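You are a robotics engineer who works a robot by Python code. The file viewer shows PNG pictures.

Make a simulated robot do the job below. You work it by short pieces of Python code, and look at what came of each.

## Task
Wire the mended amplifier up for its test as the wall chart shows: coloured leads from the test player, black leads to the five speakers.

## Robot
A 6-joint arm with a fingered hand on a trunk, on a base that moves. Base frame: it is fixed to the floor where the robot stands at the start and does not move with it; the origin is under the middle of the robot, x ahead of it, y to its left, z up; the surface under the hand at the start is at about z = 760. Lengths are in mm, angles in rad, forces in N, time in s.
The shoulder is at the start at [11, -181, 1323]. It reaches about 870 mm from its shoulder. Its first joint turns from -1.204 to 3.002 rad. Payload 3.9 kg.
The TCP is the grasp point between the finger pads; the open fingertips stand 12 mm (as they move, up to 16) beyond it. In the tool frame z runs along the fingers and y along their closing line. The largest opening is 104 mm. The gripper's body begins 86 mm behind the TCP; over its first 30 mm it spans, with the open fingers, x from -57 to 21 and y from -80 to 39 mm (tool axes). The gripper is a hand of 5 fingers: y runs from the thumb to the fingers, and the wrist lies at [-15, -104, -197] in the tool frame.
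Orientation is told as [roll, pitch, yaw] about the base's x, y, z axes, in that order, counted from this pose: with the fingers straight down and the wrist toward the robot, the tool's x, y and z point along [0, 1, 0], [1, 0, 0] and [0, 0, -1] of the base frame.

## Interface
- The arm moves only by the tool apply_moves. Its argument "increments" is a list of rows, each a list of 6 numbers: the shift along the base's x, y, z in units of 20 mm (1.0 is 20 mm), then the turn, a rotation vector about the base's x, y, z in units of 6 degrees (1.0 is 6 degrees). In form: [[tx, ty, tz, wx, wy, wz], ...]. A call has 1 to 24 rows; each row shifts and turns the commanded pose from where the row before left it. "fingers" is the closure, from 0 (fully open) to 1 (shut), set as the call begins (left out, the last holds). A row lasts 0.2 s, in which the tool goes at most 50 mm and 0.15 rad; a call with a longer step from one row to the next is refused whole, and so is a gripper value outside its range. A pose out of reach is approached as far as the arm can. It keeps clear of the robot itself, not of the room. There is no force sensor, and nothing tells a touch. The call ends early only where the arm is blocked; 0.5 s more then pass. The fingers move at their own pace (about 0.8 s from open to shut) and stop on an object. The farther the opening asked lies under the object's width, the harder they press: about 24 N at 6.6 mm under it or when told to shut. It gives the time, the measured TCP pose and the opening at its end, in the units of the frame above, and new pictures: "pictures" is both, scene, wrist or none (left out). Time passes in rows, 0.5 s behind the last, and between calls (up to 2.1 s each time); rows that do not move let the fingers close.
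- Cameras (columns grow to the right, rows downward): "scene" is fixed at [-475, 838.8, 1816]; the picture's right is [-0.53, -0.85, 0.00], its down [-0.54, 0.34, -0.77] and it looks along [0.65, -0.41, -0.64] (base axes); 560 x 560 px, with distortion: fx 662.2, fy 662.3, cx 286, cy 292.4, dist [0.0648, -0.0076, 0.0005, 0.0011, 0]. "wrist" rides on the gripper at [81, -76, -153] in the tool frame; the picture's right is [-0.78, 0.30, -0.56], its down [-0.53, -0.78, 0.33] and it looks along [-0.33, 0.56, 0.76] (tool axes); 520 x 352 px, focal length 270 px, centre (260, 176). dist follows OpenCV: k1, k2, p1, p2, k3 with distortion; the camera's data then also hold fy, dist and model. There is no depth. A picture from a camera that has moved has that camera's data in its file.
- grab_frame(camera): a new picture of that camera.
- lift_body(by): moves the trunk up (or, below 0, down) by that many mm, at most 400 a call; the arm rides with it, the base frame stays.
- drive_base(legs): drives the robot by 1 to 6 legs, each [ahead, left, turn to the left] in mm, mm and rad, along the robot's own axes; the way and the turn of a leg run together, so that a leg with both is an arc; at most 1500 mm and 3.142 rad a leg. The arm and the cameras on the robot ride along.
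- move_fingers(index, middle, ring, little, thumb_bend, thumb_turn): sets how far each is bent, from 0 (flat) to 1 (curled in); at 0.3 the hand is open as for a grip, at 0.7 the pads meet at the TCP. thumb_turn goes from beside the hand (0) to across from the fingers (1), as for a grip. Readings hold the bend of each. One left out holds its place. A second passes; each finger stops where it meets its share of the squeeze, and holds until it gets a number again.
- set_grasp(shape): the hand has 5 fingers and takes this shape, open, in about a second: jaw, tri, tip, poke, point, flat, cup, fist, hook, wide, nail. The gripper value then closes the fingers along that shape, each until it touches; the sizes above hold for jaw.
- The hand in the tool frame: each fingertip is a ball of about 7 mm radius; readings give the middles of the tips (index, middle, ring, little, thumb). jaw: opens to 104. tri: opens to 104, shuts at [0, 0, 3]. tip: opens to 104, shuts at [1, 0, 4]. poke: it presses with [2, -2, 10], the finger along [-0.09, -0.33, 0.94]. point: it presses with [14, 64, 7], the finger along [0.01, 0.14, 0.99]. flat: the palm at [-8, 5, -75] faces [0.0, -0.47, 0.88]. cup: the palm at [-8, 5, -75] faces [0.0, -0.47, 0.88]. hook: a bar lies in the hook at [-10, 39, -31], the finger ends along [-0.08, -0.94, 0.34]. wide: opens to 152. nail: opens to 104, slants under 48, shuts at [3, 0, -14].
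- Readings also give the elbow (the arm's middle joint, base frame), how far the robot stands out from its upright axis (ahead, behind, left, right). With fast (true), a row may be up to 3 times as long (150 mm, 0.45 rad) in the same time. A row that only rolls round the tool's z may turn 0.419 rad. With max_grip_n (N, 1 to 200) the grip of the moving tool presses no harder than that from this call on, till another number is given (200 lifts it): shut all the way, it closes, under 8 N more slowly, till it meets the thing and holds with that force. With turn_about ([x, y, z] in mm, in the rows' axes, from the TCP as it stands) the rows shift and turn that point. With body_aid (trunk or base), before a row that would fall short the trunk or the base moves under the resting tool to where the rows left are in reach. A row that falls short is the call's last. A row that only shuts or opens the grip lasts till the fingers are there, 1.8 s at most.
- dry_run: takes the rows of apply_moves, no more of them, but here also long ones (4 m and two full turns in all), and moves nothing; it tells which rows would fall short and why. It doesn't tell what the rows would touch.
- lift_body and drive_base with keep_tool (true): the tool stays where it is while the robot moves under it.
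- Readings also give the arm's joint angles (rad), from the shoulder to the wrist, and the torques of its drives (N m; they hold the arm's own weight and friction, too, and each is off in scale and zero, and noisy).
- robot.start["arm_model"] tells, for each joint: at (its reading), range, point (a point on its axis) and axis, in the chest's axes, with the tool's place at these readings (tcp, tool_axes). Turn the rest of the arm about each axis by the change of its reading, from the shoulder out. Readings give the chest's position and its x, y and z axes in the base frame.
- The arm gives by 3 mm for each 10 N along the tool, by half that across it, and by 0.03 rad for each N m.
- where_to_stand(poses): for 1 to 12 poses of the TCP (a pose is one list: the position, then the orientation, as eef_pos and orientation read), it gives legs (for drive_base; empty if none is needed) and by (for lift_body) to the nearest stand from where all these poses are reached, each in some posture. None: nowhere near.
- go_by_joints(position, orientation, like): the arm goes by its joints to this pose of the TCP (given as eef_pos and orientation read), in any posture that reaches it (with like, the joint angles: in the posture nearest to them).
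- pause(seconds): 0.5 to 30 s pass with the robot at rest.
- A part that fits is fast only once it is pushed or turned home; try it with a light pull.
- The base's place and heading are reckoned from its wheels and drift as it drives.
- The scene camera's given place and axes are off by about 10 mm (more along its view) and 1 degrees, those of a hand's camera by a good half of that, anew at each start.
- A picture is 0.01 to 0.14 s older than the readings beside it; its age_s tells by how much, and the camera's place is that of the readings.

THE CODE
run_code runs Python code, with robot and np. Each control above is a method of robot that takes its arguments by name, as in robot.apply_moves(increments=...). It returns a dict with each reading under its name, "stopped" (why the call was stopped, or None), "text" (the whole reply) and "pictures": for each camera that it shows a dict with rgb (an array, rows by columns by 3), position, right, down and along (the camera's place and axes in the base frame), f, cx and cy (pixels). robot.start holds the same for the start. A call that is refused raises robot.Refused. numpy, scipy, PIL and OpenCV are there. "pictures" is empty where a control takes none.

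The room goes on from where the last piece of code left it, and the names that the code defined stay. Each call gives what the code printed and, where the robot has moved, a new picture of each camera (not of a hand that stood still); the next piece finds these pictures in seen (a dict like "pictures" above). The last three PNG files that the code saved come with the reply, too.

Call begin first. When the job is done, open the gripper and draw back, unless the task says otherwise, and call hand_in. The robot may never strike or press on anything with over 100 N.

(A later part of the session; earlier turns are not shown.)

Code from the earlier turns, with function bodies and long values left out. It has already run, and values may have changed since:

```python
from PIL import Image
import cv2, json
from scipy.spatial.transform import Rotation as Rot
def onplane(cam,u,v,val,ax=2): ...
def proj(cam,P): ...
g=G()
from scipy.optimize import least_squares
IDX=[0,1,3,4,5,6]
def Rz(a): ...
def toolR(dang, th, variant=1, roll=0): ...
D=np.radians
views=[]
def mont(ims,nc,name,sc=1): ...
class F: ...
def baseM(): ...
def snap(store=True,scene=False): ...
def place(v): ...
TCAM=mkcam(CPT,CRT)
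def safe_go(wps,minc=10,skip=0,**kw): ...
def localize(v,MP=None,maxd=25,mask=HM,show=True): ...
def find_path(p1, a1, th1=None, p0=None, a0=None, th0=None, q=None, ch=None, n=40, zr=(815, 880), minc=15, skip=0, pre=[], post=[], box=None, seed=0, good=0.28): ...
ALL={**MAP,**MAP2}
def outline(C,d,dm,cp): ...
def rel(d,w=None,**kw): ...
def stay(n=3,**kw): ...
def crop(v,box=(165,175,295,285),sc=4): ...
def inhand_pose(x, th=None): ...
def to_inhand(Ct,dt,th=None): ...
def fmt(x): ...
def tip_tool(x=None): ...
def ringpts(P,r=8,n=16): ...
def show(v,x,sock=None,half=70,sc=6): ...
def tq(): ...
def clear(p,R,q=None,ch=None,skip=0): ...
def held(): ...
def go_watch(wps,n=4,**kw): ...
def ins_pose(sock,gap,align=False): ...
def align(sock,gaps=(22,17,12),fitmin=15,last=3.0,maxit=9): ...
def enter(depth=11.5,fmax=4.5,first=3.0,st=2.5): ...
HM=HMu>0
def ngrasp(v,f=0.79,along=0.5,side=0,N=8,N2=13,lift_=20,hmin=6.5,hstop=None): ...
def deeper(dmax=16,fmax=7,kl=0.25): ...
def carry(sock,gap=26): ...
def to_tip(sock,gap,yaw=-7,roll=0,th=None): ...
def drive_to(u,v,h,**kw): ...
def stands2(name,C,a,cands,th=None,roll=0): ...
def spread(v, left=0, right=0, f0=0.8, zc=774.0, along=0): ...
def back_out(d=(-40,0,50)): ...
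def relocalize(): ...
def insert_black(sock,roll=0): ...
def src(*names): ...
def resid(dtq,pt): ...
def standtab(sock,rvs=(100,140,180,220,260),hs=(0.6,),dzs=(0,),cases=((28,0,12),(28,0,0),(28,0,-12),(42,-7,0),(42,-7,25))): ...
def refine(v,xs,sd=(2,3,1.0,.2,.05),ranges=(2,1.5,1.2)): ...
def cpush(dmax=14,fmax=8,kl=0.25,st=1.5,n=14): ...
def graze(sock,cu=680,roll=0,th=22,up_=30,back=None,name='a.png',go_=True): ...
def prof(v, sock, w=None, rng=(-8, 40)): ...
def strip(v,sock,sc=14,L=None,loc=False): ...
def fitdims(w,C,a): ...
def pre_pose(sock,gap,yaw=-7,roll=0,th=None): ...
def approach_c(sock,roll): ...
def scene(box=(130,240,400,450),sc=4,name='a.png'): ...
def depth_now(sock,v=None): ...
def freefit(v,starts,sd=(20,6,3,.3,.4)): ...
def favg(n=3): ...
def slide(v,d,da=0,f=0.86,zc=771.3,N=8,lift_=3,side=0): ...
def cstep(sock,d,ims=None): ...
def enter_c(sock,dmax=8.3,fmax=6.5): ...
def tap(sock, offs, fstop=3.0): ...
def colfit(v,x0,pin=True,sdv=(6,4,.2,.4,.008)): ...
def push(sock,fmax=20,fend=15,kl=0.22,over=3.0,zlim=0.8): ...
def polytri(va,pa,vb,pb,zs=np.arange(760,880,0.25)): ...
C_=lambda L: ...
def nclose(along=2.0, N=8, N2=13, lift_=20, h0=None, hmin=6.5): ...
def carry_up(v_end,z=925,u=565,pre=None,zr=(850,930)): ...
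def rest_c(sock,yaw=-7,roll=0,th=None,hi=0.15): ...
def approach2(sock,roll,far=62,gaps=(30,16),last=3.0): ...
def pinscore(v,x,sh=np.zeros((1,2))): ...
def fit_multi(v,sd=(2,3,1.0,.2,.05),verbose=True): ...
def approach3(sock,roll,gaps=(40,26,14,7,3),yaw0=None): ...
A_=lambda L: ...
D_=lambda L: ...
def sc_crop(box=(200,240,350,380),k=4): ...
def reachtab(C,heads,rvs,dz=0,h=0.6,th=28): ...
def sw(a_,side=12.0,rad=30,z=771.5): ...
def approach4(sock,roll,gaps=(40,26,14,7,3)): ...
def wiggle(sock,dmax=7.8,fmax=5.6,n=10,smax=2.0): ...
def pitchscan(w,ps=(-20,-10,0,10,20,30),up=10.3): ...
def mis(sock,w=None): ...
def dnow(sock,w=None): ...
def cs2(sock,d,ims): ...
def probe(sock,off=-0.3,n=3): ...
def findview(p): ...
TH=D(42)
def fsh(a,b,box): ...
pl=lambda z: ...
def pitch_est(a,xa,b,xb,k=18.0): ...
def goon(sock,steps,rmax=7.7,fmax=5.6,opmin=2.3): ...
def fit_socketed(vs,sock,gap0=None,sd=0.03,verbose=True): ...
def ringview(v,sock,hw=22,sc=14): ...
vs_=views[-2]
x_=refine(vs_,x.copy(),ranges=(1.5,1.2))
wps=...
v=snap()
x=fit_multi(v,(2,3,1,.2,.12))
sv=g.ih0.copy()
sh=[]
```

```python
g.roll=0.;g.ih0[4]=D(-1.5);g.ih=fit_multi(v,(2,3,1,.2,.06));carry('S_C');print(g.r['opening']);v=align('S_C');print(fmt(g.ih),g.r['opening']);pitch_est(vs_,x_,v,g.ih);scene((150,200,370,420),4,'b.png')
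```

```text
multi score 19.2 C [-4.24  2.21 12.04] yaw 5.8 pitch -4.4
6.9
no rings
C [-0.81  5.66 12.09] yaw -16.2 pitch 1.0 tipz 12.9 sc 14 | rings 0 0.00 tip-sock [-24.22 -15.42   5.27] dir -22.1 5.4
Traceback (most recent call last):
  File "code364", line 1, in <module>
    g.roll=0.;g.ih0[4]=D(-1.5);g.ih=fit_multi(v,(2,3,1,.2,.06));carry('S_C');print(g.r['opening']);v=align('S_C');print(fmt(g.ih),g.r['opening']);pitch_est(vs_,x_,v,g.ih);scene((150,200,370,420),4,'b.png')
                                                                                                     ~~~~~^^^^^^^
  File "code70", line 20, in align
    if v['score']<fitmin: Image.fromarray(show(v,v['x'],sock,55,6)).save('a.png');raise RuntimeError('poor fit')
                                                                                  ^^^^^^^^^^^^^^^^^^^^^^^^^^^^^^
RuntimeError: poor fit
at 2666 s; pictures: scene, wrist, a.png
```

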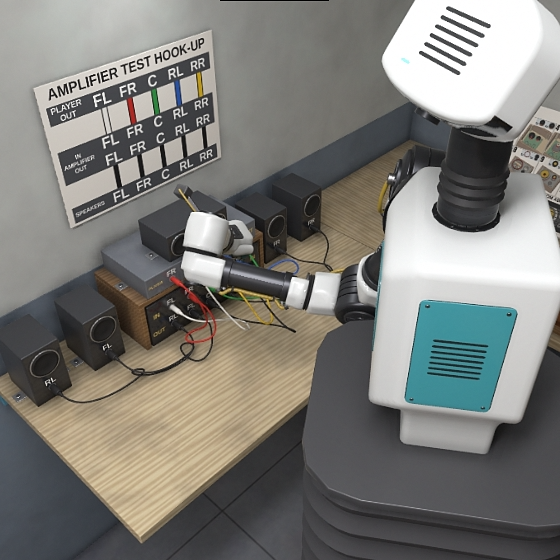

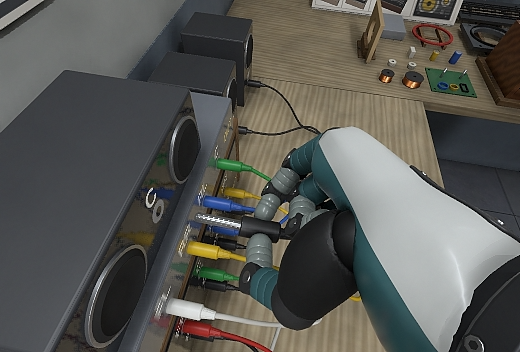

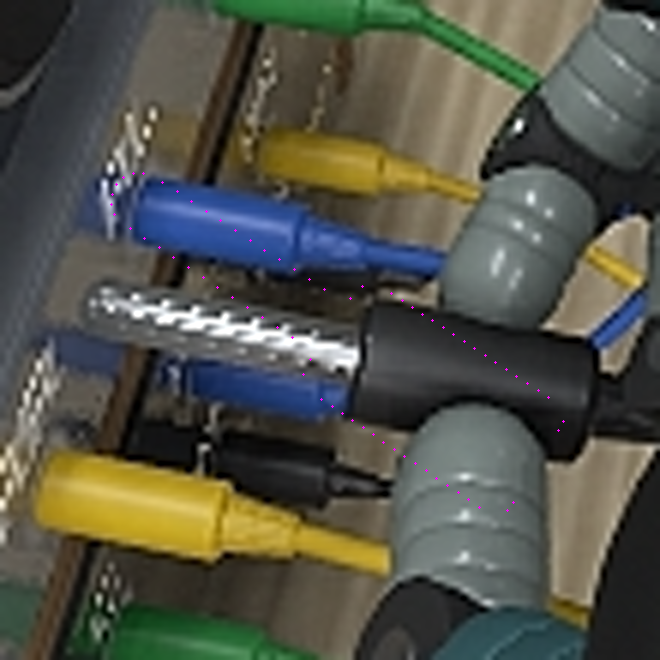

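```python
print(fmt(g.ih));v=snap();x=refine(v,g.ih.copy(),(2,3,1,.2,.06),ranges=(1.5,1.2));print(fmt(x),v['score'],'tip',v['p']+v['R']@tip_tool(x)-ALL['S_C'],v['p']+v['R']@tip_tool(g.ih)-ALL['S_C'])
Image.fromarray(show(v,g.ih,None,50,8)).save('a.png');Image.fromarray(ringview(v,'S_C',20,16)).save('b.png')
```

```text
C [-4.24  2.21 12.04] yaw 5.8 pitch -4.4
C [-4.25  2.32 12.35] yaw 5.9 pitch -4.6 20.69748102954052 tip [-24.65  -2.26   1.18] [-24.63  -2.45   1.  ]
at 2666 s; pictures: a.png, b.png
```

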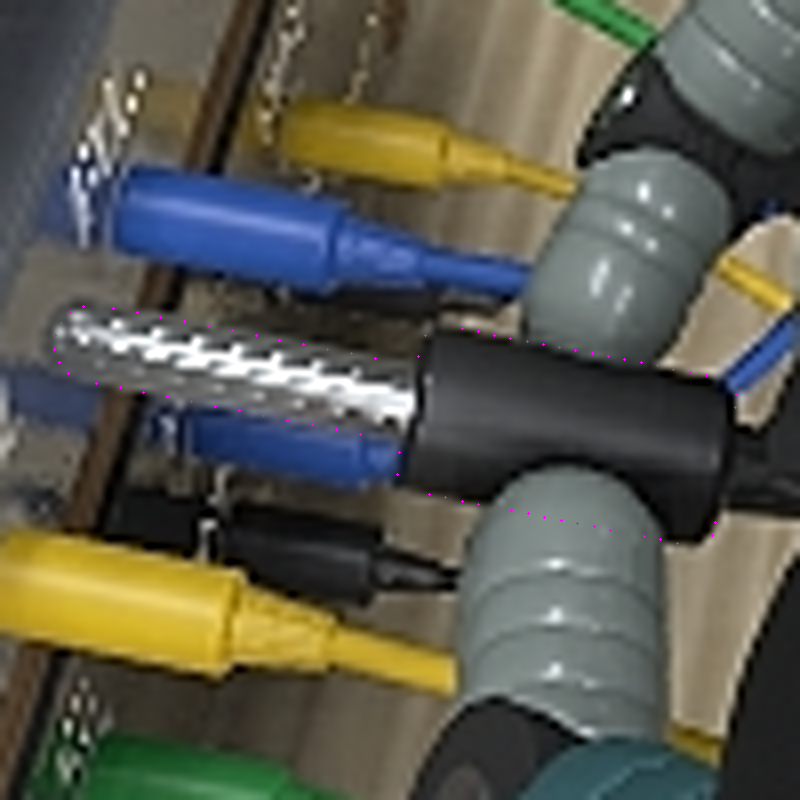

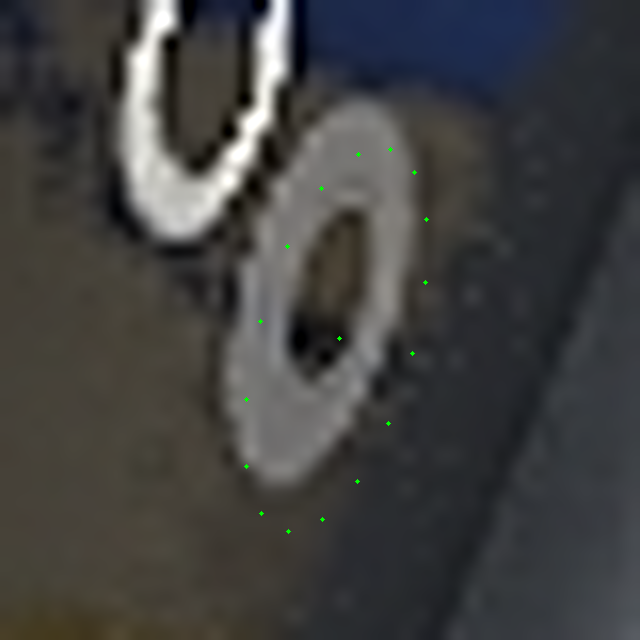

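```python
def ringfit(v,S,rng=5):
    gray=v['rgb'].astype(np.float32).mean(2);a=np.linspace(0,2*np.pi,32,endpoint=False);circ=np.c_[0*a,np.cos(a),np.sin(a)];c=proj(v['cam'],[S])[0]
    U=[proj(v['cam'],S+r_*circ) for r_ in (7.2,8.9)];best=(-1e9,None)
    def sm(uv): return cv2.remap(gray,uv[None,:,0].astype(np.float32),uv[None,:,1].astype(np.float32),cv2.INTER_LINEAR)[0]
    for st,r_ in ((0.5,rng),(0.1,0.6)):
        c0=np.zeros(2) if best[1] is None else best[1]
        for dx in np.arange(-r_,r_+.01,st):
            for dy in np.arange(-r_,r_+.01,st):
                s_=c0+[dx,dy];i,o=sm(U[0]+s_),sm(U[1]+s_);sc=np.clip(np.minimum(i,150)-o,-10,60).mean()-0.5*np.std(np.minimum(i,170))
                if sc>best[0]: best=(sc,s_)
    return c+best[1],best[0]
va=[w for w in views[-12:] if abs(w['cp'][0]-555)<1][-1];obs=[va,v];p0,R0_=g.cp.copy(),g.cR.copy()
for dp_,rl in (([-25,0,0],15),([-30,0,0],-12)):
    R=Rot.from_rotvec([D(rl),0,0]).as_matrix()@R0_;safe_go([(p0+dp_,R)],skip=2,step=12,rstep=0.08,hold=2,minc=2);obs.append(snap());held()
safe_go([(p0,R0_)],skip=2,step=12,rstep=0.08,hold=2,minc=2);obs.append(snap());print(g.r['opening'])
for w in obs: place(w)
S=ALL['S_C'];uv=[ringfit(w,S) for w in obs];print(uv)
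r=least_squares(lambda P:np.concatenate([proj(w['cam'],[P])[0]-u_[0] for w,u_ in zip(obs,uv)]),S);print(r.x-S,r.fun.round(2))
def rv2(w,P):
    sv=ALL['S_C'];ALL['S_C']=P;im=ringview(w,'S_C',20,8);ALL['S_C']=sv;return im
mont([rv2(w,r.x) for w in obs],5,'a.png')
```

```text
6.3
[(array([ 58.74, 165.99]), np.float32(58.34913)), (array([157.75, 210.54]), np.float32(53.972916)), (array([120.86, 206.48]), np.float32(58.26422)), (array([117.1 , 198.06]), np.float32(56.991714)), (array([156.68, 208.95]), np.float32(52.858044))]
[ 0.52 -1.09  0.57] [ 0.13 -1.63  0.68  1.11 -0.04 -0.    0.24  0.52 -0.81 -0.07]
at 2671 s; pictures: scene, wrist, a.png
```

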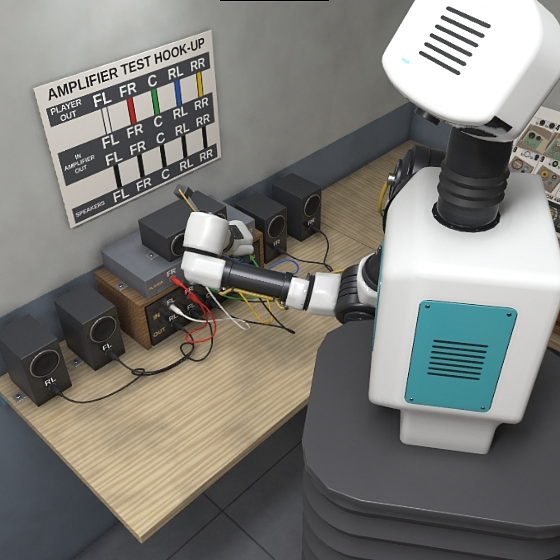

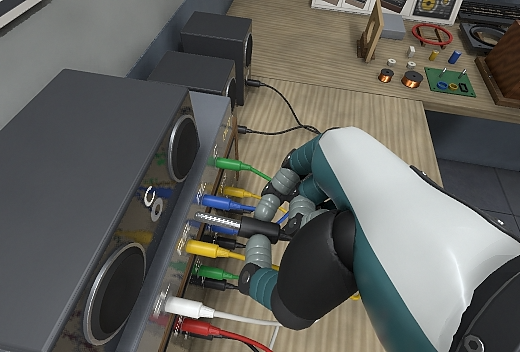

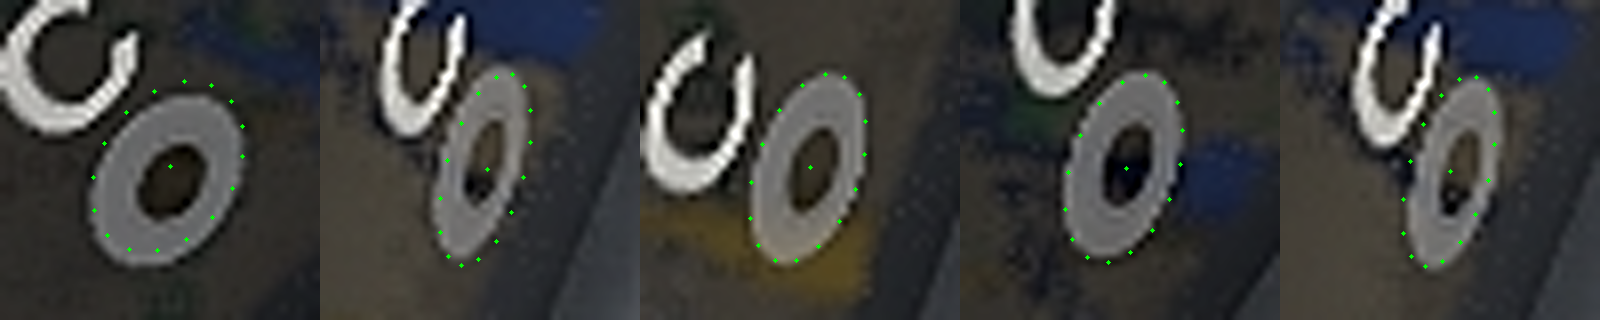

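```python
S0=ALL['S_C'].copy();S=r.x.copy();S[2]=(S[2]+S0[2])/2;ALL['S_C']=S
w=snap();xf=refine(w,g.ih.copy(),(2,3,1,.2,.12),ranges=(2,1.5,1.2));print('free pitch',fmt(xf),w['score']);pitch_est(vs_,x_,w,xf)
g.ih0=np.array([-4,2.2,12.0,0,D(-2.8)]);ims=[]
for k,nxt in enumerate((20,14,8,3,3)):
    w=snap();x=refine(w,xf.copy(),(2,3,.3,.2,.005),ranges=(2,1.5,1.2));g.ih=x
    c,sc_=ringfit(w,S,4);Sr=onplane(w['cam'],*c,S[2]);wt=0.75 if sc_>30 else 0;Se=S+(Sr-S)*wt
    tip=w['p']+w['R']@tip_tool()-Se;dd=w['R']@inhand_pose(x)[1];print(fmt(x),'sc %.0f ring %.0f'%(w['score'],sc_),Sr-S,'tip',tip,'dir',np.degrees(dd[1:]))
    if w['score']<15: raise RuntimeError('poor fit')
    ims.append(show(w,x,'S_C',60,3));dl=-tip-[nxt,0,0]
    w_=np.cross(dd,[1,0,0])*(k==0);arm=w['R']@tip_tool()
    if k==4 and np.linalg.norm(dl)<0.6: break
    rel(dl+arm-Rot.from_rotvec(w_).as_matrix()@arm,w_,step=6,hold=2)
g.dep=-3;g.off=0;mont(ims,3,'a.png');print(g.r['opening'],clear(g.cp+[20,0,0],g.cR,g.q,None,2))
```

```text
free pitch C [-3.8   2.69 11.84] yaw 4.7 pitch -4.0 18.020658376473932
index [1.62 4.38] 0.88 thumb [1.88 3.38] 0.97 line yaw 0.1, apparent -0.4 -> pitch 1.2
C [-3.77  2.73 11.95] yaw 5.1 pitch -2.9 sc 17 ring 54 [-0.42 -0.16  0.  ] tip [-26.68   0.24   1.71] dir [-0.64  1.65]
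C [-3.92  2.6  12.03] yaw 4.7 pitch -2.8 sc 20 ring 50 [0.44 0.1  0.  ] tip [-20.16  -1.59   0.03] dir [-0.63  0.22]
C [-3.86  2.55 11.94] yaw 4.8 pitch -2.9 sc 16 ring 48 [ 0.02 -0.22  0.  ] tip [-13.78   1.62  -0.36] dir [-0.5   0.12]
C [-4.15  2.6  11.87] yaw 5.8 pitch -2.9 sc 11 ring 43 [ 0.11 -1.24  0.  ] tip [-8.15  0.2   0.37] dir [0.54 0.19]
Traceback (most recent call last):
  File "code367", line 8, in <module>
    if w['score']<15: raise RuntimeError('poor fit')
                      ^^^^^^^^^^^^^^^^^^^^^^^^^^^^^^
RuntimeError: poor fit
at 2674 s; pictures: scene, wrist
```

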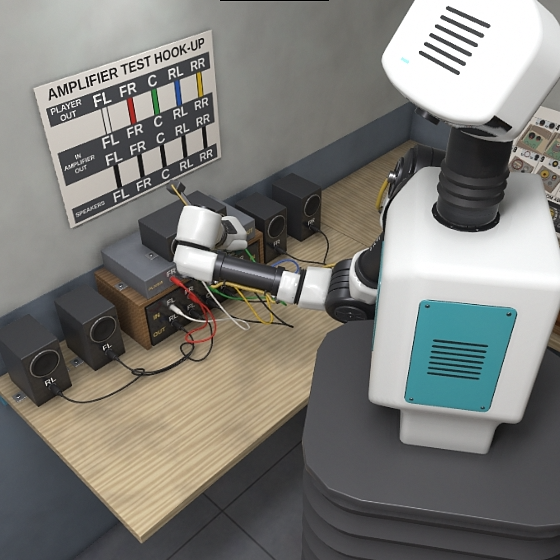

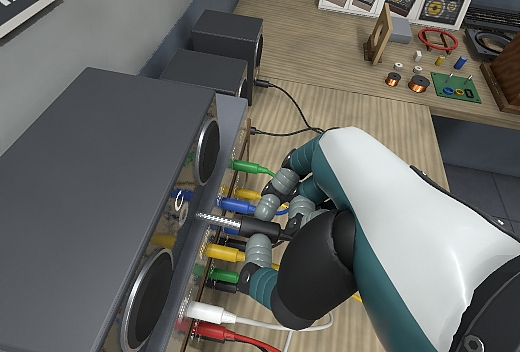

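```python
g.ih=np.array([-3.85,2.6,11.97,D(4.85),D(-2.85)]);w=snap();c,sc_=ringfit(w,S,4);Sr=onplane(w['cam'],*c,S[2]);tip=w['p']+w['R']@tip_tool()-Sr;print(tip)
box=(170,192,240,236);k=16;im=crop(w,box,k).copy();C,d=inhand_pose(g.ih)
for q_ in list(proj(TCAM,outline(C,d,g.dm,TCAM['position'])[0]))+list(proj(TCAM,[tip_tool()+d*s for s in (0,4,8)])): cv2.circle(im,(int((q_[0]-box[0]+.5)*k),int((q_[1]-box[1]+.5)*k)),3,(255,0,255),-1)
for q_ in proj(w['cam'],np.r_[ringpts(Sr),[Sr]]): cv2.circle(im,(int((q_[0]-box[0]+.5)*k),int((q_[1]-box[1]+.5)*k)),3,(0,255,0),-1)
Image.fromarray(im).save('a.png')
```

```text
[-7.9  -0.17  0.5 ]
at 2674 s; pictures: a.png
```

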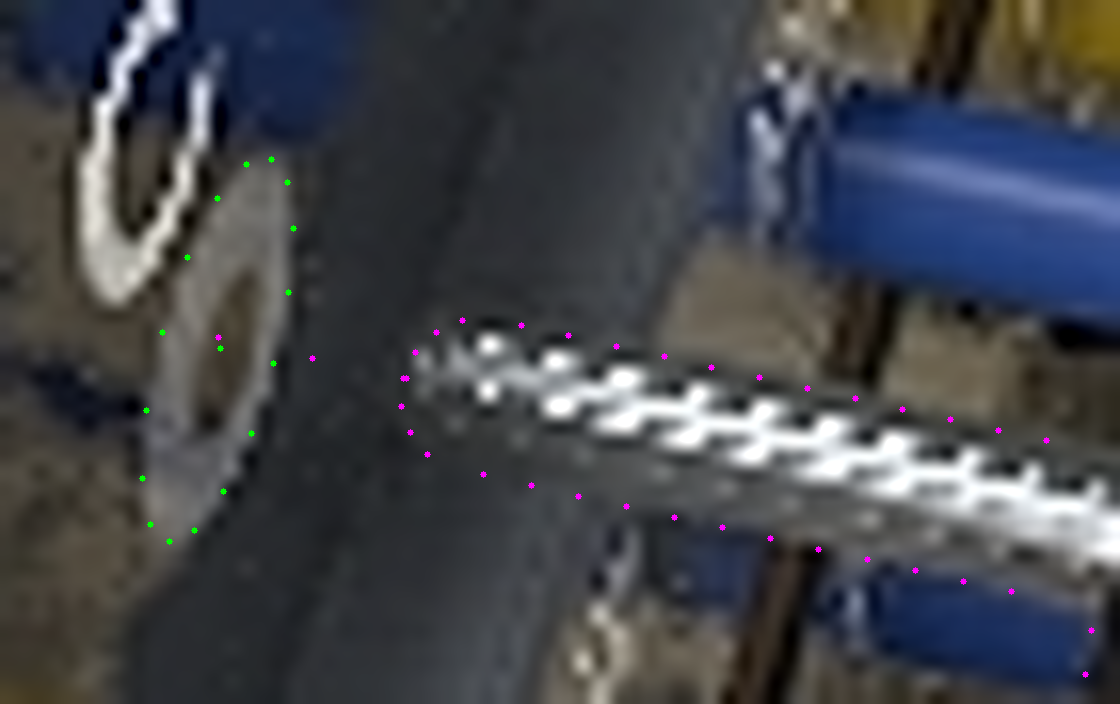

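```python
rel([4.9,0.2,-0.3],step=3,hold=2);g.dep=-3;g.T0=(tq()+np.array(stay(1)['joint torques'])[IDX])/2;ims=[]
for st in (3.8,1.5,1.5,2,2):
    rel([st,0,0],tol=8,rtol=4);g.dep+=st;g.f=f=favg(2);w=snap();print('dep %.1f'%g.dep,f,g.r['opening'],w['p']-g.cp);ims.append(crop(w,(180,190,290,255),4))
    if np.linalg.norm(f)>3.2: break
mont(ims,3,'a.png')
```

```text
dep 0.8 [-2.03  0.24 -0.08] 6.6 [-0.56  0.73 -1.08]
dep 2.3 [-3.86  0.1  -0.32] 6.2 [-1.29 -0.1   0.15]
at 2677 s; pictures: scene, wrist, a.png
```

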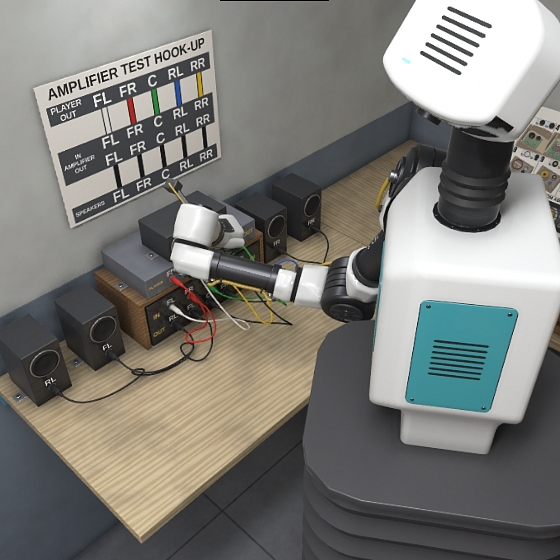

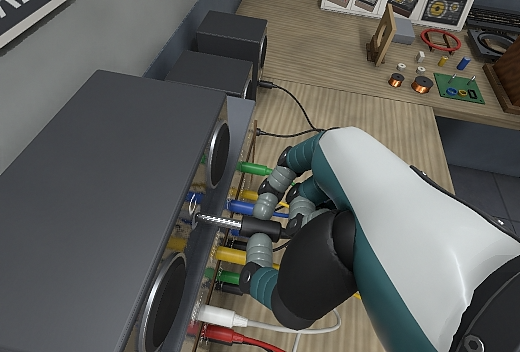

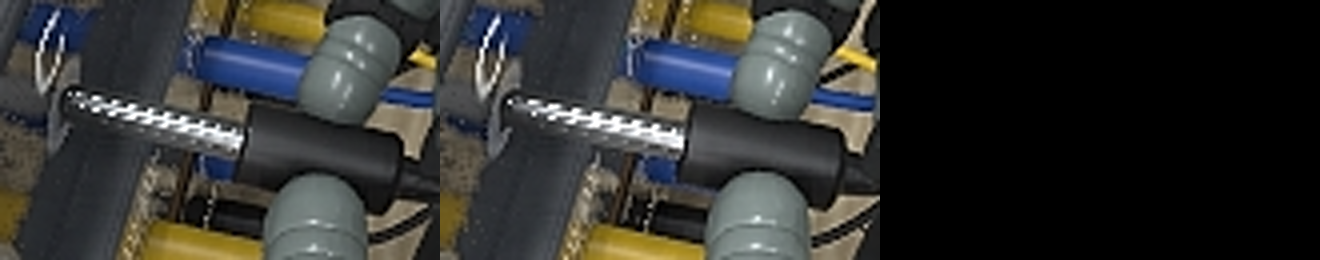

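```python
wa,wb=views[-2],views[-1];rel([-5.3,0,0],tol=8,hold=2);g.dep=-3;wc=snap();print(g.r['opening'],g.tips[[0,4]].ravel())
out=[]
for w in (wa,wb,wc):
    x=refine(w,g.ih.copy(),(2,3,.3,.2,.005),ranges=(2,1.5,1.2));print(fmt(x),w['score'],end=' ');pitch_est(views[-4],g.ih,w,x)
    box=(178,192,228,236);k=10;im=crop(w,box,k).copy();c,sc_=ringfit(w,S,3);Sr=onplane(w['cam'],*c,S[2]);print('   ring',c,sc_,'tip',w['p']+w['R']@tip_tool(x)-Sr)
    out.append(im)
mont(out,3,'a.png')
```

```text
5.9 [  4.2   9.3 -13.1   2.9 -13.3 -14.9]
C [-4.02  2.75 11.99] yaw 5.9 pitch -2.7 15.656747308116099 index [0.25 0.  ] 0.98 thumb [0.12 0.  ] 0.99 line yaw -0.3, apparent 1.0 -> pitch -2.9
   ring [195.59 215.62] 27.335726 tip [ 0.75  0.18 -1.18]
C [-4.12  1.83 11.98] yaw 7.9 pitch -2.7 14.82656571743796 index [-1.62 -1.12] 0.95 thumb [ 0.75 -0.5 ] 0.96 line yaw 5.1, apparent 3.0 -> pitch 4.9
   ring [195.73 217.04] 27.894936 tip [0.6  0.33 0.  ]
C [-3.39  2.99 12.03] yaw 3.4 pitch -2.8 14.164388688435661 index [-0.12 -0.12] 0.99 thumb [-1.25 -0.88] 0.97 line yaw -2.6, apparent -1.4 -> pitch -2.7
   ring [191.93 214.61] 29.411957 tip [-1.29 -1.1  -0.68]
at 2677 s; pictures: scene, wrist, a.png
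```

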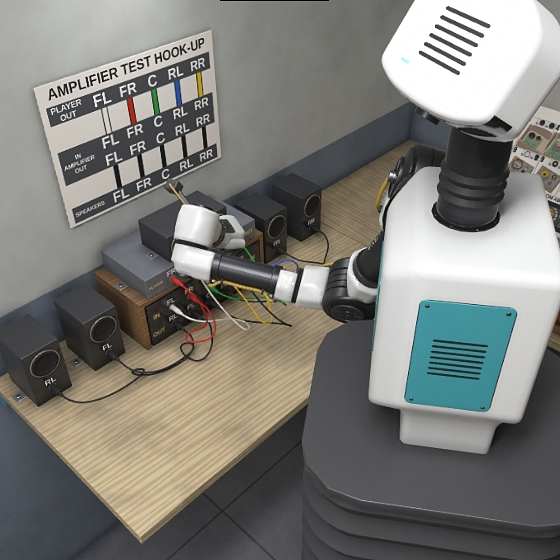

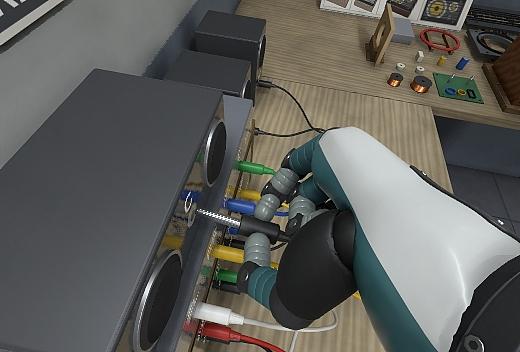

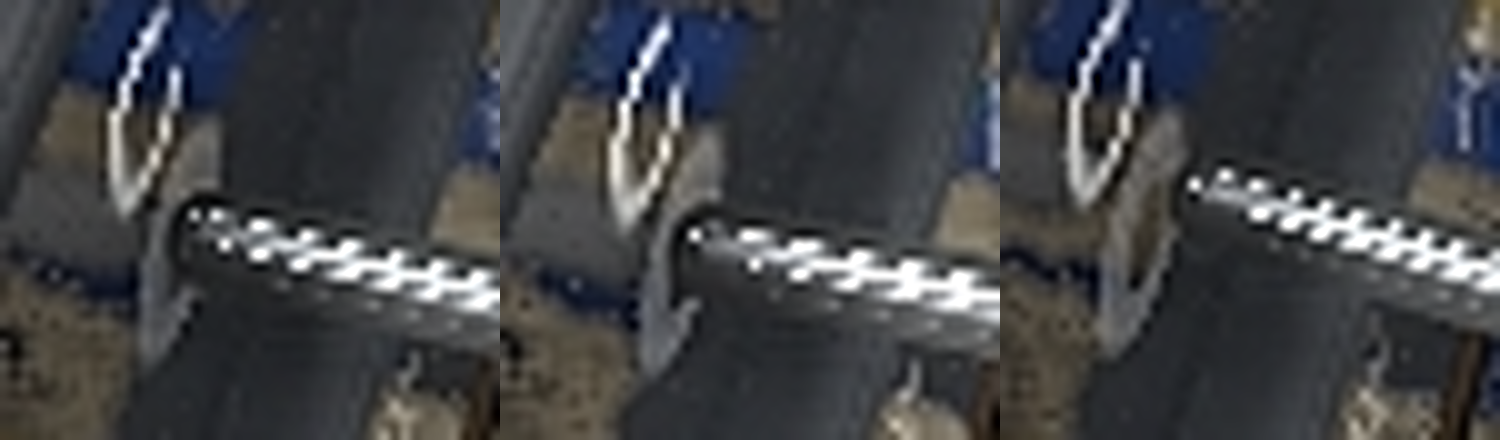

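```python
wprev=views[-5];xprev=g.ih.copy()
def bfit(w,sdp=.12):
    best=None;sv=g.ih0.copy();g.ih0=np.array([-3.7,2.4,11.9,0,0])
    for yw in (-3,-1,1,3,5,7):
        for pt in (-4,3):
            x=refine(w,np.array([-3.7,2.6,11.9,D(yw+0.43*pt),D(pt)]),(2,3,.6,.2,sdp),ranges=(2.5,1.5,1.2))
            if best is None or w['score']>best[0]: best=(w['score'],x)
    g.ih0=sv;return best
ims=[]
for d_ in ([-24,0,0],[-22,0,0],[-22,0,0]):
    rel(d_,step=8,hold=1);w=snap();sc_,x=bfit(w);print('%.0f'%sc_,fmt(x),'tipz %.1f'%to_inhand(tip_tool(x),np.ones(3)*.5)[2],g.r['opening'],end=' ');pitch_est(vs_,x_,w,x);ims.append(show(w,x,None,50,5))
mont(ims,3,'a.png')
```

```text
21 C [-3.42  2.48 11.81] yaw 0.9 pitch -1.6 tipz 10.6 5.9 index [1.62 4.  ] 0.86 thumb [0.88 1.62] 0.95 line yaw -2.5, apparent -5.3 -> pitch 6.5
20 C [-3.37  2.61 12.01] yaw 5.1 pitch 5.8 tipz 16.4 6.2 index [1.5  4.38] 0.85 thumb [1.38 2.  ] 0.95 line yaw -1.3, apparent -4.2 -> pitch 6.9
19 C [-3.47  2.43 11.89] yaw 2.4 pitch -1.5 tipz 10.8 6.2 index [1.5  4.12] 0.88 thumb [1.5  2.12] 0.95 line yaw -0.8, apparent -3.8 -> pitch 7.0
at 2681 s; pictures: scene, wrist, a.png
```

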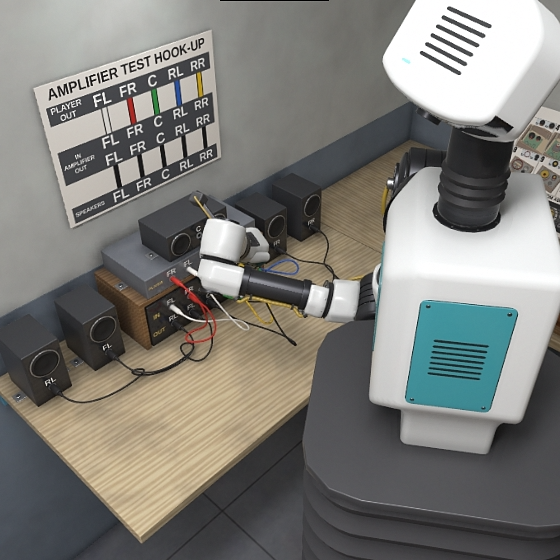

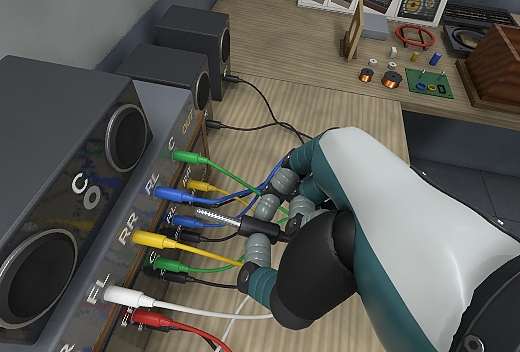

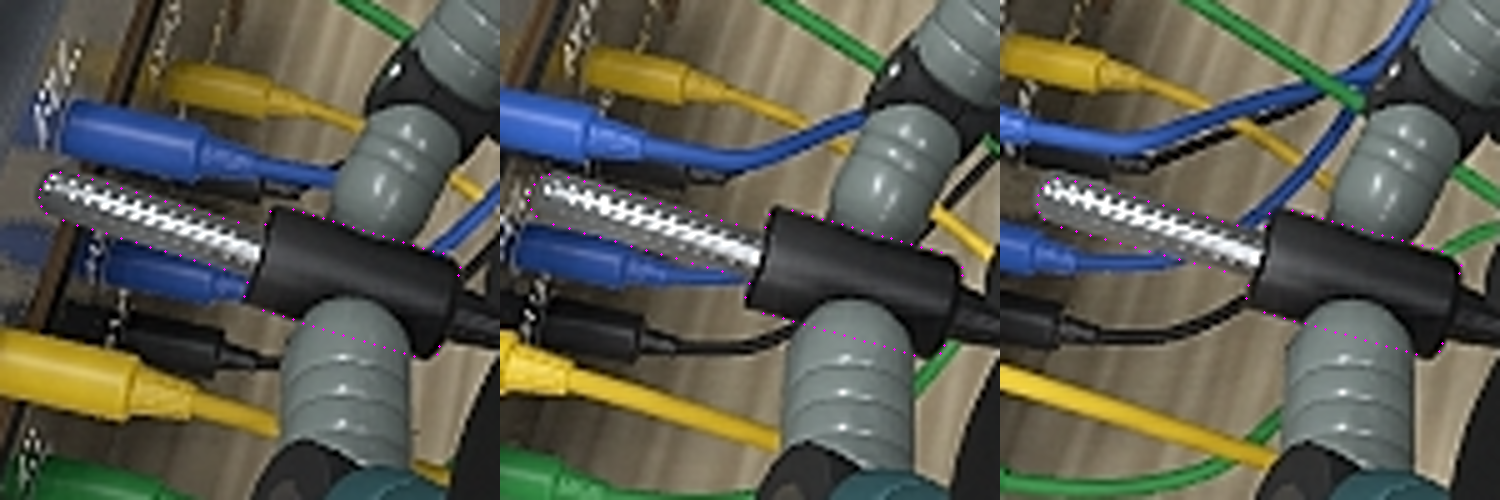

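```python
g.ih0=np.array([-3.4,2.5,12.0,0,D(5.5)]);xf=np.array([-3.4,2.55,12.0,D(5.0),D(5.5)]);w=snap();xf=refine(w,xf,(2,3,.3,.2,.005),ranges=(2,1.5,1.2));g.ih=xf;print(fmt(xf),w['score'])
p,R=ins_pose('S_C',36,True);print(clear(p+[52,0,0],R,None,None,2));safe_go([(p,R)],skip=2,minc=3,step=10,rstep=0.06,hold=2);ims=[];xs=[];errs=[]
for k,nxt in enumerate((26,18,12,7,7)):
    w=snap();x=refine(w,g.ih.copy(),(2,3,.3,.2,.005),ranges=(2,1.5,1.2))
    if w['score']>15: xs.append(x);g.ih=np.median(xs[-3:],0)
    c,sc_=ringfit(w,S,4);Sr=onplane(w['cam'],*c,S[2]);Se=S+(Sr-S)*(0.75 if sc_>30 else 0)
    tip=w['p']+w['R']@tip_tool()-Se;dd=w['R']@inhand_pose(g.ih)[1];print(fmt(x),'sc %.0f ring %.0f'%(w['score'],sc_),'tip',tip,'dir',np.degrees(dd[1:]),g.r['opening'],end=' ');pitch_est(vs_,x_,w,x)
    ims.append(show(w,g.ih,'S_C',60,3));dl=(-tip-[nxt,0,0])*[1,.7,.7]
    if k==4: break
    rel(dl,step=6,hold=2)
mont(ims,3,'a.png')
```

```text
C [-3.4   2.61 11.94] yaw 4.4 pitch 5.5 18.303907783539263
(6.0, 50, 2)
C [-3.44  2.58 11.87] yaw 4.6 pitch 5.5 sc 20 ring 49 tip [-35.42  -0.01   0.71] dir [ 0.28 -0.04] 6.2 index [1.62 4.38] 0.89 thumb [1.62 2.  ] 0.92 line yaw -1.0, apparent -4.6 -> pitch 8.4
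C [-3.33  2.64 12.  ] yaw 4.7 pitch 5.5 sc 20 ring 44 tip [-26.05   0.18   0.41] dir [ 0.42 -0.  ] 6.2 index [1.75 4.62] 0.87 thumb [1.62 2.12] 0.92 line yaw -1.3, apparent -4.6 -> pitch 7.6
C [-3.38  2.63 11.95] yaw 4.7 pitch 5.5 sc 21 ring 38 tip [-17.69  -0.11  -0.55] dir [ 0.39 -0.01] 6.2 index [1.75 4.38] 0.88 thumb [1.5  1.88] 0.93 line yaw -1.6, apparent -4.5 -> pitch 6.9
C [-3.51  2.55 11.88] yaw 4.7 pitch 5.5 sc 18 ring 35 tip [-12.33  -0.11  -0.82] dir [ 0.37 -0.06] 6.2 index [1.75 4.25] 0.87 thumb [1.62 2.12] 0.93 line yaw -1.1, apparent -4.6 -> pitch 8.0
C [-3.33  2.64 11.98] yaw 4.7 pitch 5.5 sc 18 ring 29 tip [-6.61  0.05  1.21] dir [0.45 0.02] 6.2 index [1.75 4.5 ] 0.89 thumb [1.62 1.88] 0.91 line yaw -1.4, apparent -4.5 -> pitch 7.4
at 2685 s; pictures: scene, wrist, a.png
```

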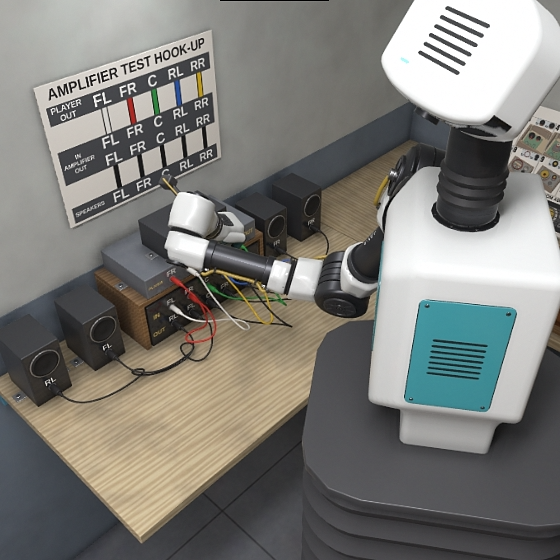

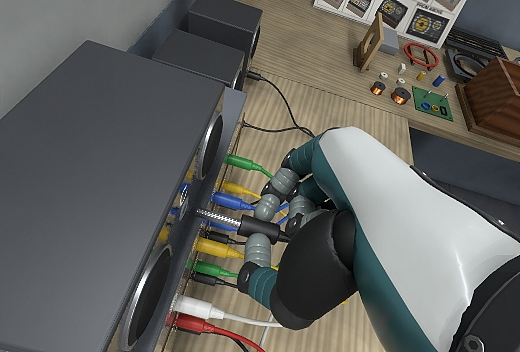

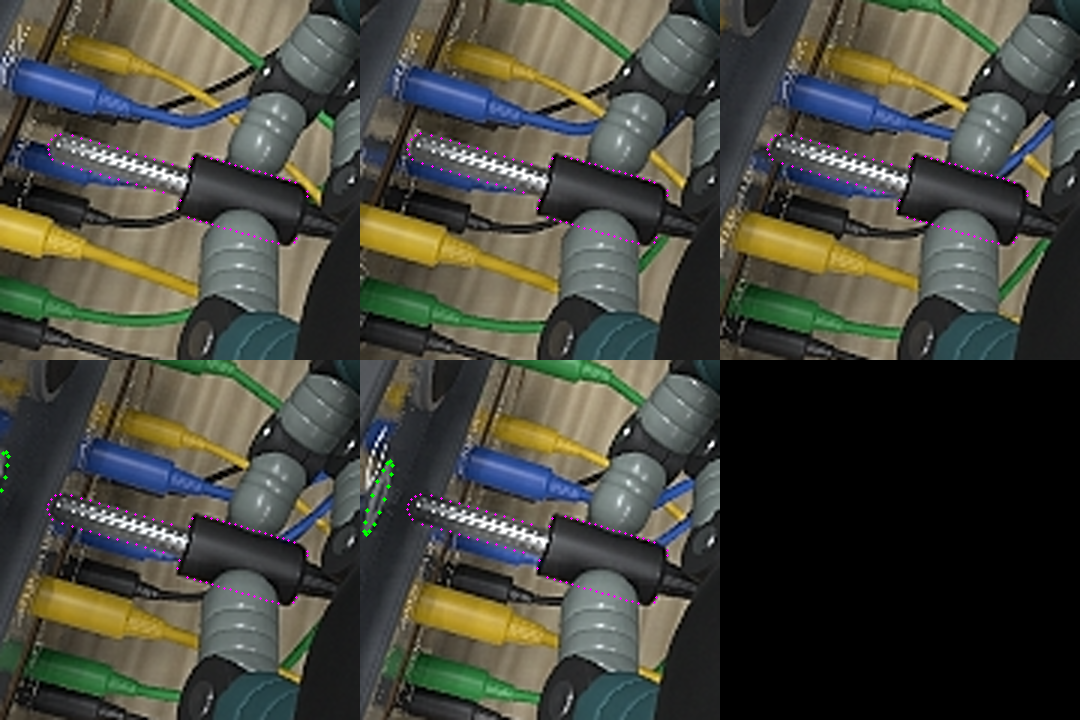

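```python
rel([3.8,-0.2,-0.7],step=3,hold=2);g.dep=-3;g.T0=(tq()+np.array(stay(1)['joint torques'])[IDX])/2;ims=[crop(snap(),(178,188,228,232),8)]
for st in (3.5,1.2,1.3,1.5,1.5):
    rel([st,0,0],tol=8,rtol=4);g.dep+=st;g.f=f=favg(2);w=snap();print('dep %.1f'%g.dep,f,g.r['opening'],w['p']-g.cp);ims.append(crop(w,(178,188,228,232),8))
    if np.linalg.norm(f)>2.0: break
mont(ims,3,'a.png')
```

```text
dep 0.5 [ 0.2  -0.33 -0.03] 6.2 [ 0.43 -0.24 -0.15]
dep 1.7 [ 0.37 -0.27  0.09] 6.2 [ 0.25 -0.1   0.03]
dep 3.0 [-0.39 -0.05  0.24] 6.2 [ 0.38 -0.16  0.58]
dep 4.5 [-0.19  0.25  0.36] 6.2 [ 1.73  0.09 -0.28]
dep 6.0 [-0.39  0.22  0.37] 6.2 [ 0.1  -0.22 -0.17]
at 2691 s; pictures: scene, wrist, a.png
```

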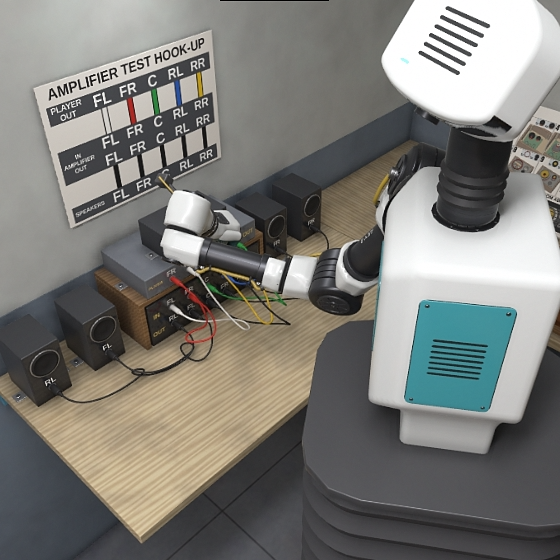

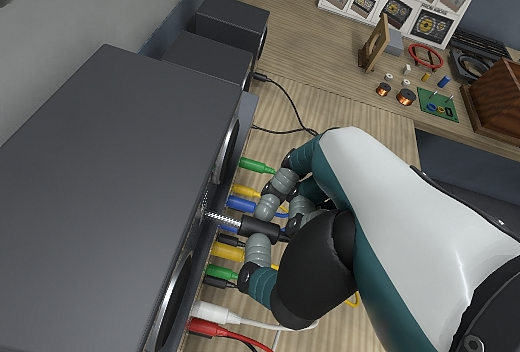

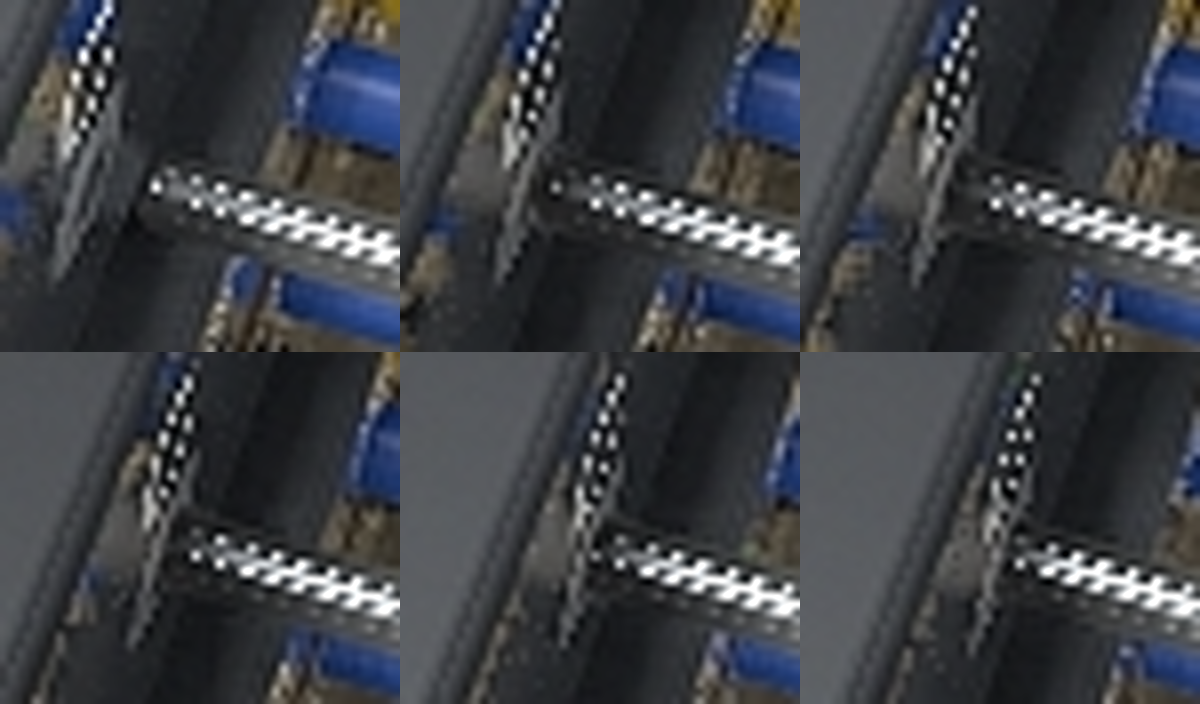

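```python
f=enter(depth=10.0,first=8.0,st=2.0);print(f)
```

```text
depth 8.0 F [-0.78  0.46  0.42] p-cmd [ 0.82 -0.76 -0.29]
 depth 10.0 F [ 0.49 -0.38 -0.49] p-cmd [ 0.67 -0.17 -0.24]
[ 0.49 -0.38 -0.49]
at 2692 s; pictures: scene, wrist, b.png
```

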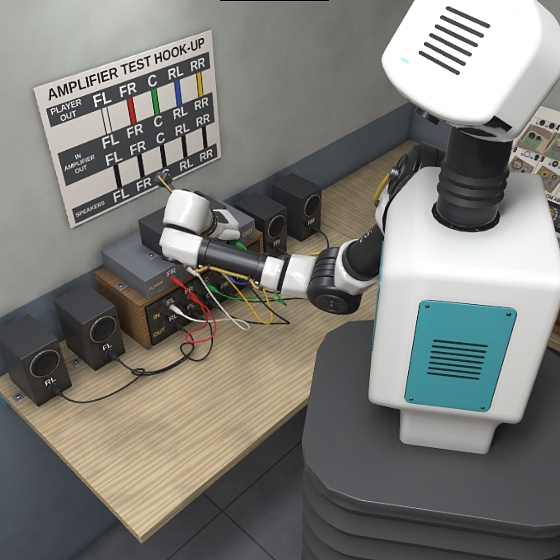

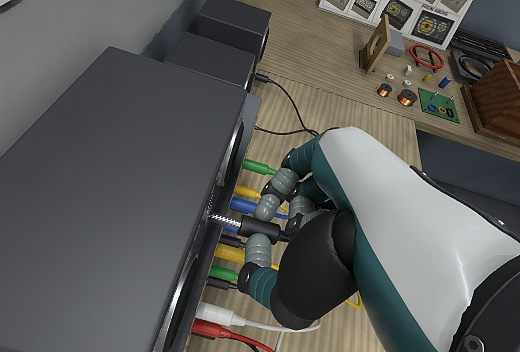

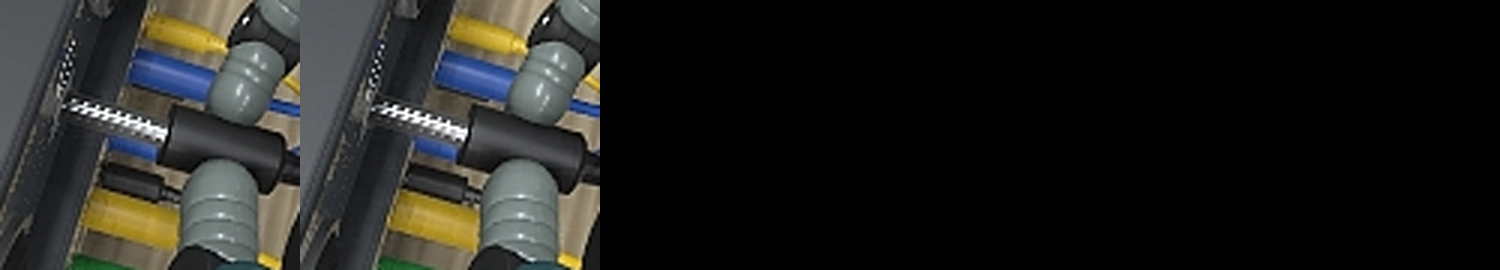

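```python
deeper();v=snap();mont([crop(v,(185,180,305,280),5),strip(v,'S_C',12,25.3)],2,'b.png')
```

```text
deeper 12.0/2.9N 14.0/5.5N 16.0/7.1N lat [0.11 0.16] depth ~13.1
Traceback (most recent call last):
  File "code376", line 1, in <module>
    deeper();v=snap();mont([crop(v,(185,180,305,280),5),strip(v,'S_C',12,25.3)],2,'b.png')
                      ~~~~^^^^^^^^^^^^^^^^^^^^^^^^^^^^^^^^^^^^^^^^^^^^^^^^^^^^^^^^^^^^^^^^
  File "code10", line 8, in mont
    for i,a in enumerate(ims): M[i//nc*h:i//nc*h+h,i%nc*w:i%nc*w+w]=a
                               ~^^^^^^^^^^^^^^^^^^^^^^^^^^^^^^^^^^^
ValueError: could not broadcast input array from shape (288,600,3) into shape (500,600,3)
at 2695 s; pictures: scene, wrist
```

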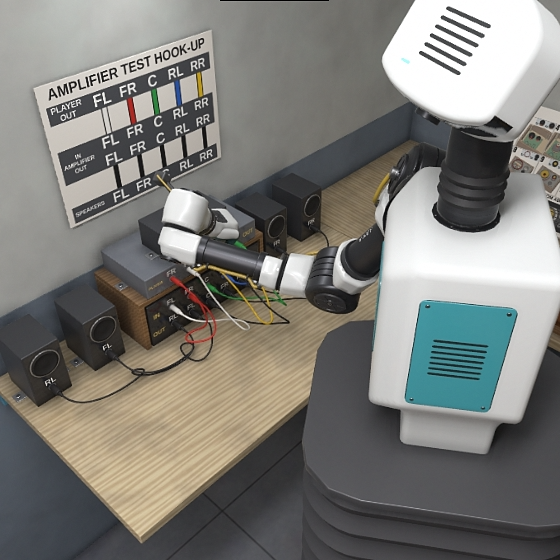

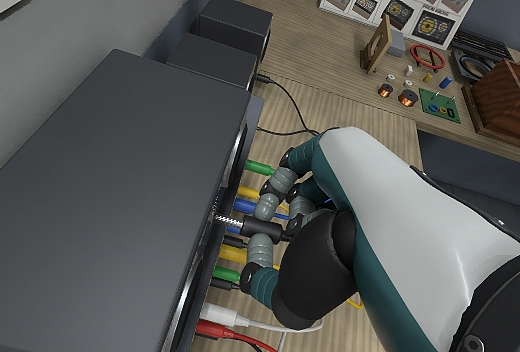

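```python
v=snap();from PIL import Image
Image.fromarray(crop(v,(185,180,305,280),6)).save('b.png');Image.fromarray(strip(v,'S_C',14,25.3)).save('c.png');print(favg(),g.dep)
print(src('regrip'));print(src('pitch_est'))
```

```text
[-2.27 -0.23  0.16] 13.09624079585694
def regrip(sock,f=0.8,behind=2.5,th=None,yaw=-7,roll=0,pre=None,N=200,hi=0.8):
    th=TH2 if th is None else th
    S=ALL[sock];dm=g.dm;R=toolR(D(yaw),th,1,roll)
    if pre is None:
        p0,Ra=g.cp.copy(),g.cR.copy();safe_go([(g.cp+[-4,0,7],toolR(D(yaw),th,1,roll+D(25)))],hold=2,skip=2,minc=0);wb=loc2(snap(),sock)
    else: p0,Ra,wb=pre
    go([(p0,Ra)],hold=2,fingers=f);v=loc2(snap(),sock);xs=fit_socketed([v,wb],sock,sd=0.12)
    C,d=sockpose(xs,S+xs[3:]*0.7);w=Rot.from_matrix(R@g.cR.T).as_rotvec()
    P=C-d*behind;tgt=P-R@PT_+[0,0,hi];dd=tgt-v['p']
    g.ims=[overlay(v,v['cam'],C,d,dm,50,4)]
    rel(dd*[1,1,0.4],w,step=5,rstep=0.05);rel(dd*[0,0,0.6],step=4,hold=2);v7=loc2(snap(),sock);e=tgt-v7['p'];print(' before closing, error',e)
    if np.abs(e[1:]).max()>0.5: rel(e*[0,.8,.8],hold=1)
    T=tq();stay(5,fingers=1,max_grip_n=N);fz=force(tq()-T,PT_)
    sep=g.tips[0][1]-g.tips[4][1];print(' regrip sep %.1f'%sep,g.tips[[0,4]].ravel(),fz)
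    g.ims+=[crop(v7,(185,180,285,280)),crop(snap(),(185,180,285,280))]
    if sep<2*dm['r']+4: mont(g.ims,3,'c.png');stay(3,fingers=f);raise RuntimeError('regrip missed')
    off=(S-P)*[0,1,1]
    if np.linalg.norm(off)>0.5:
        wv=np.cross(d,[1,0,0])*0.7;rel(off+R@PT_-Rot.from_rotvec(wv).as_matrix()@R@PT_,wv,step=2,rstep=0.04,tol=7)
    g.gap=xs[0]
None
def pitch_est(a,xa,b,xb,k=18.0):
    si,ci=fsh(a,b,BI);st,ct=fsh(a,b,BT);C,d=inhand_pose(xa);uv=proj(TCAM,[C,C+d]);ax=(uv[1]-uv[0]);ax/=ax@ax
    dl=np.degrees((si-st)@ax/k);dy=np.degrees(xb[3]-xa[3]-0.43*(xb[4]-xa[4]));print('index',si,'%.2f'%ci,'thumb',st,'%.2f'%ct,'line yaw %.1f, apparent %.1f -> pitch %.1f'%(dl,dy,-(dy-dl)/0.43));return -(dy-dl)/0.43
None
at 2695 s; pictures: scene, wrist, b.png, c.png
```

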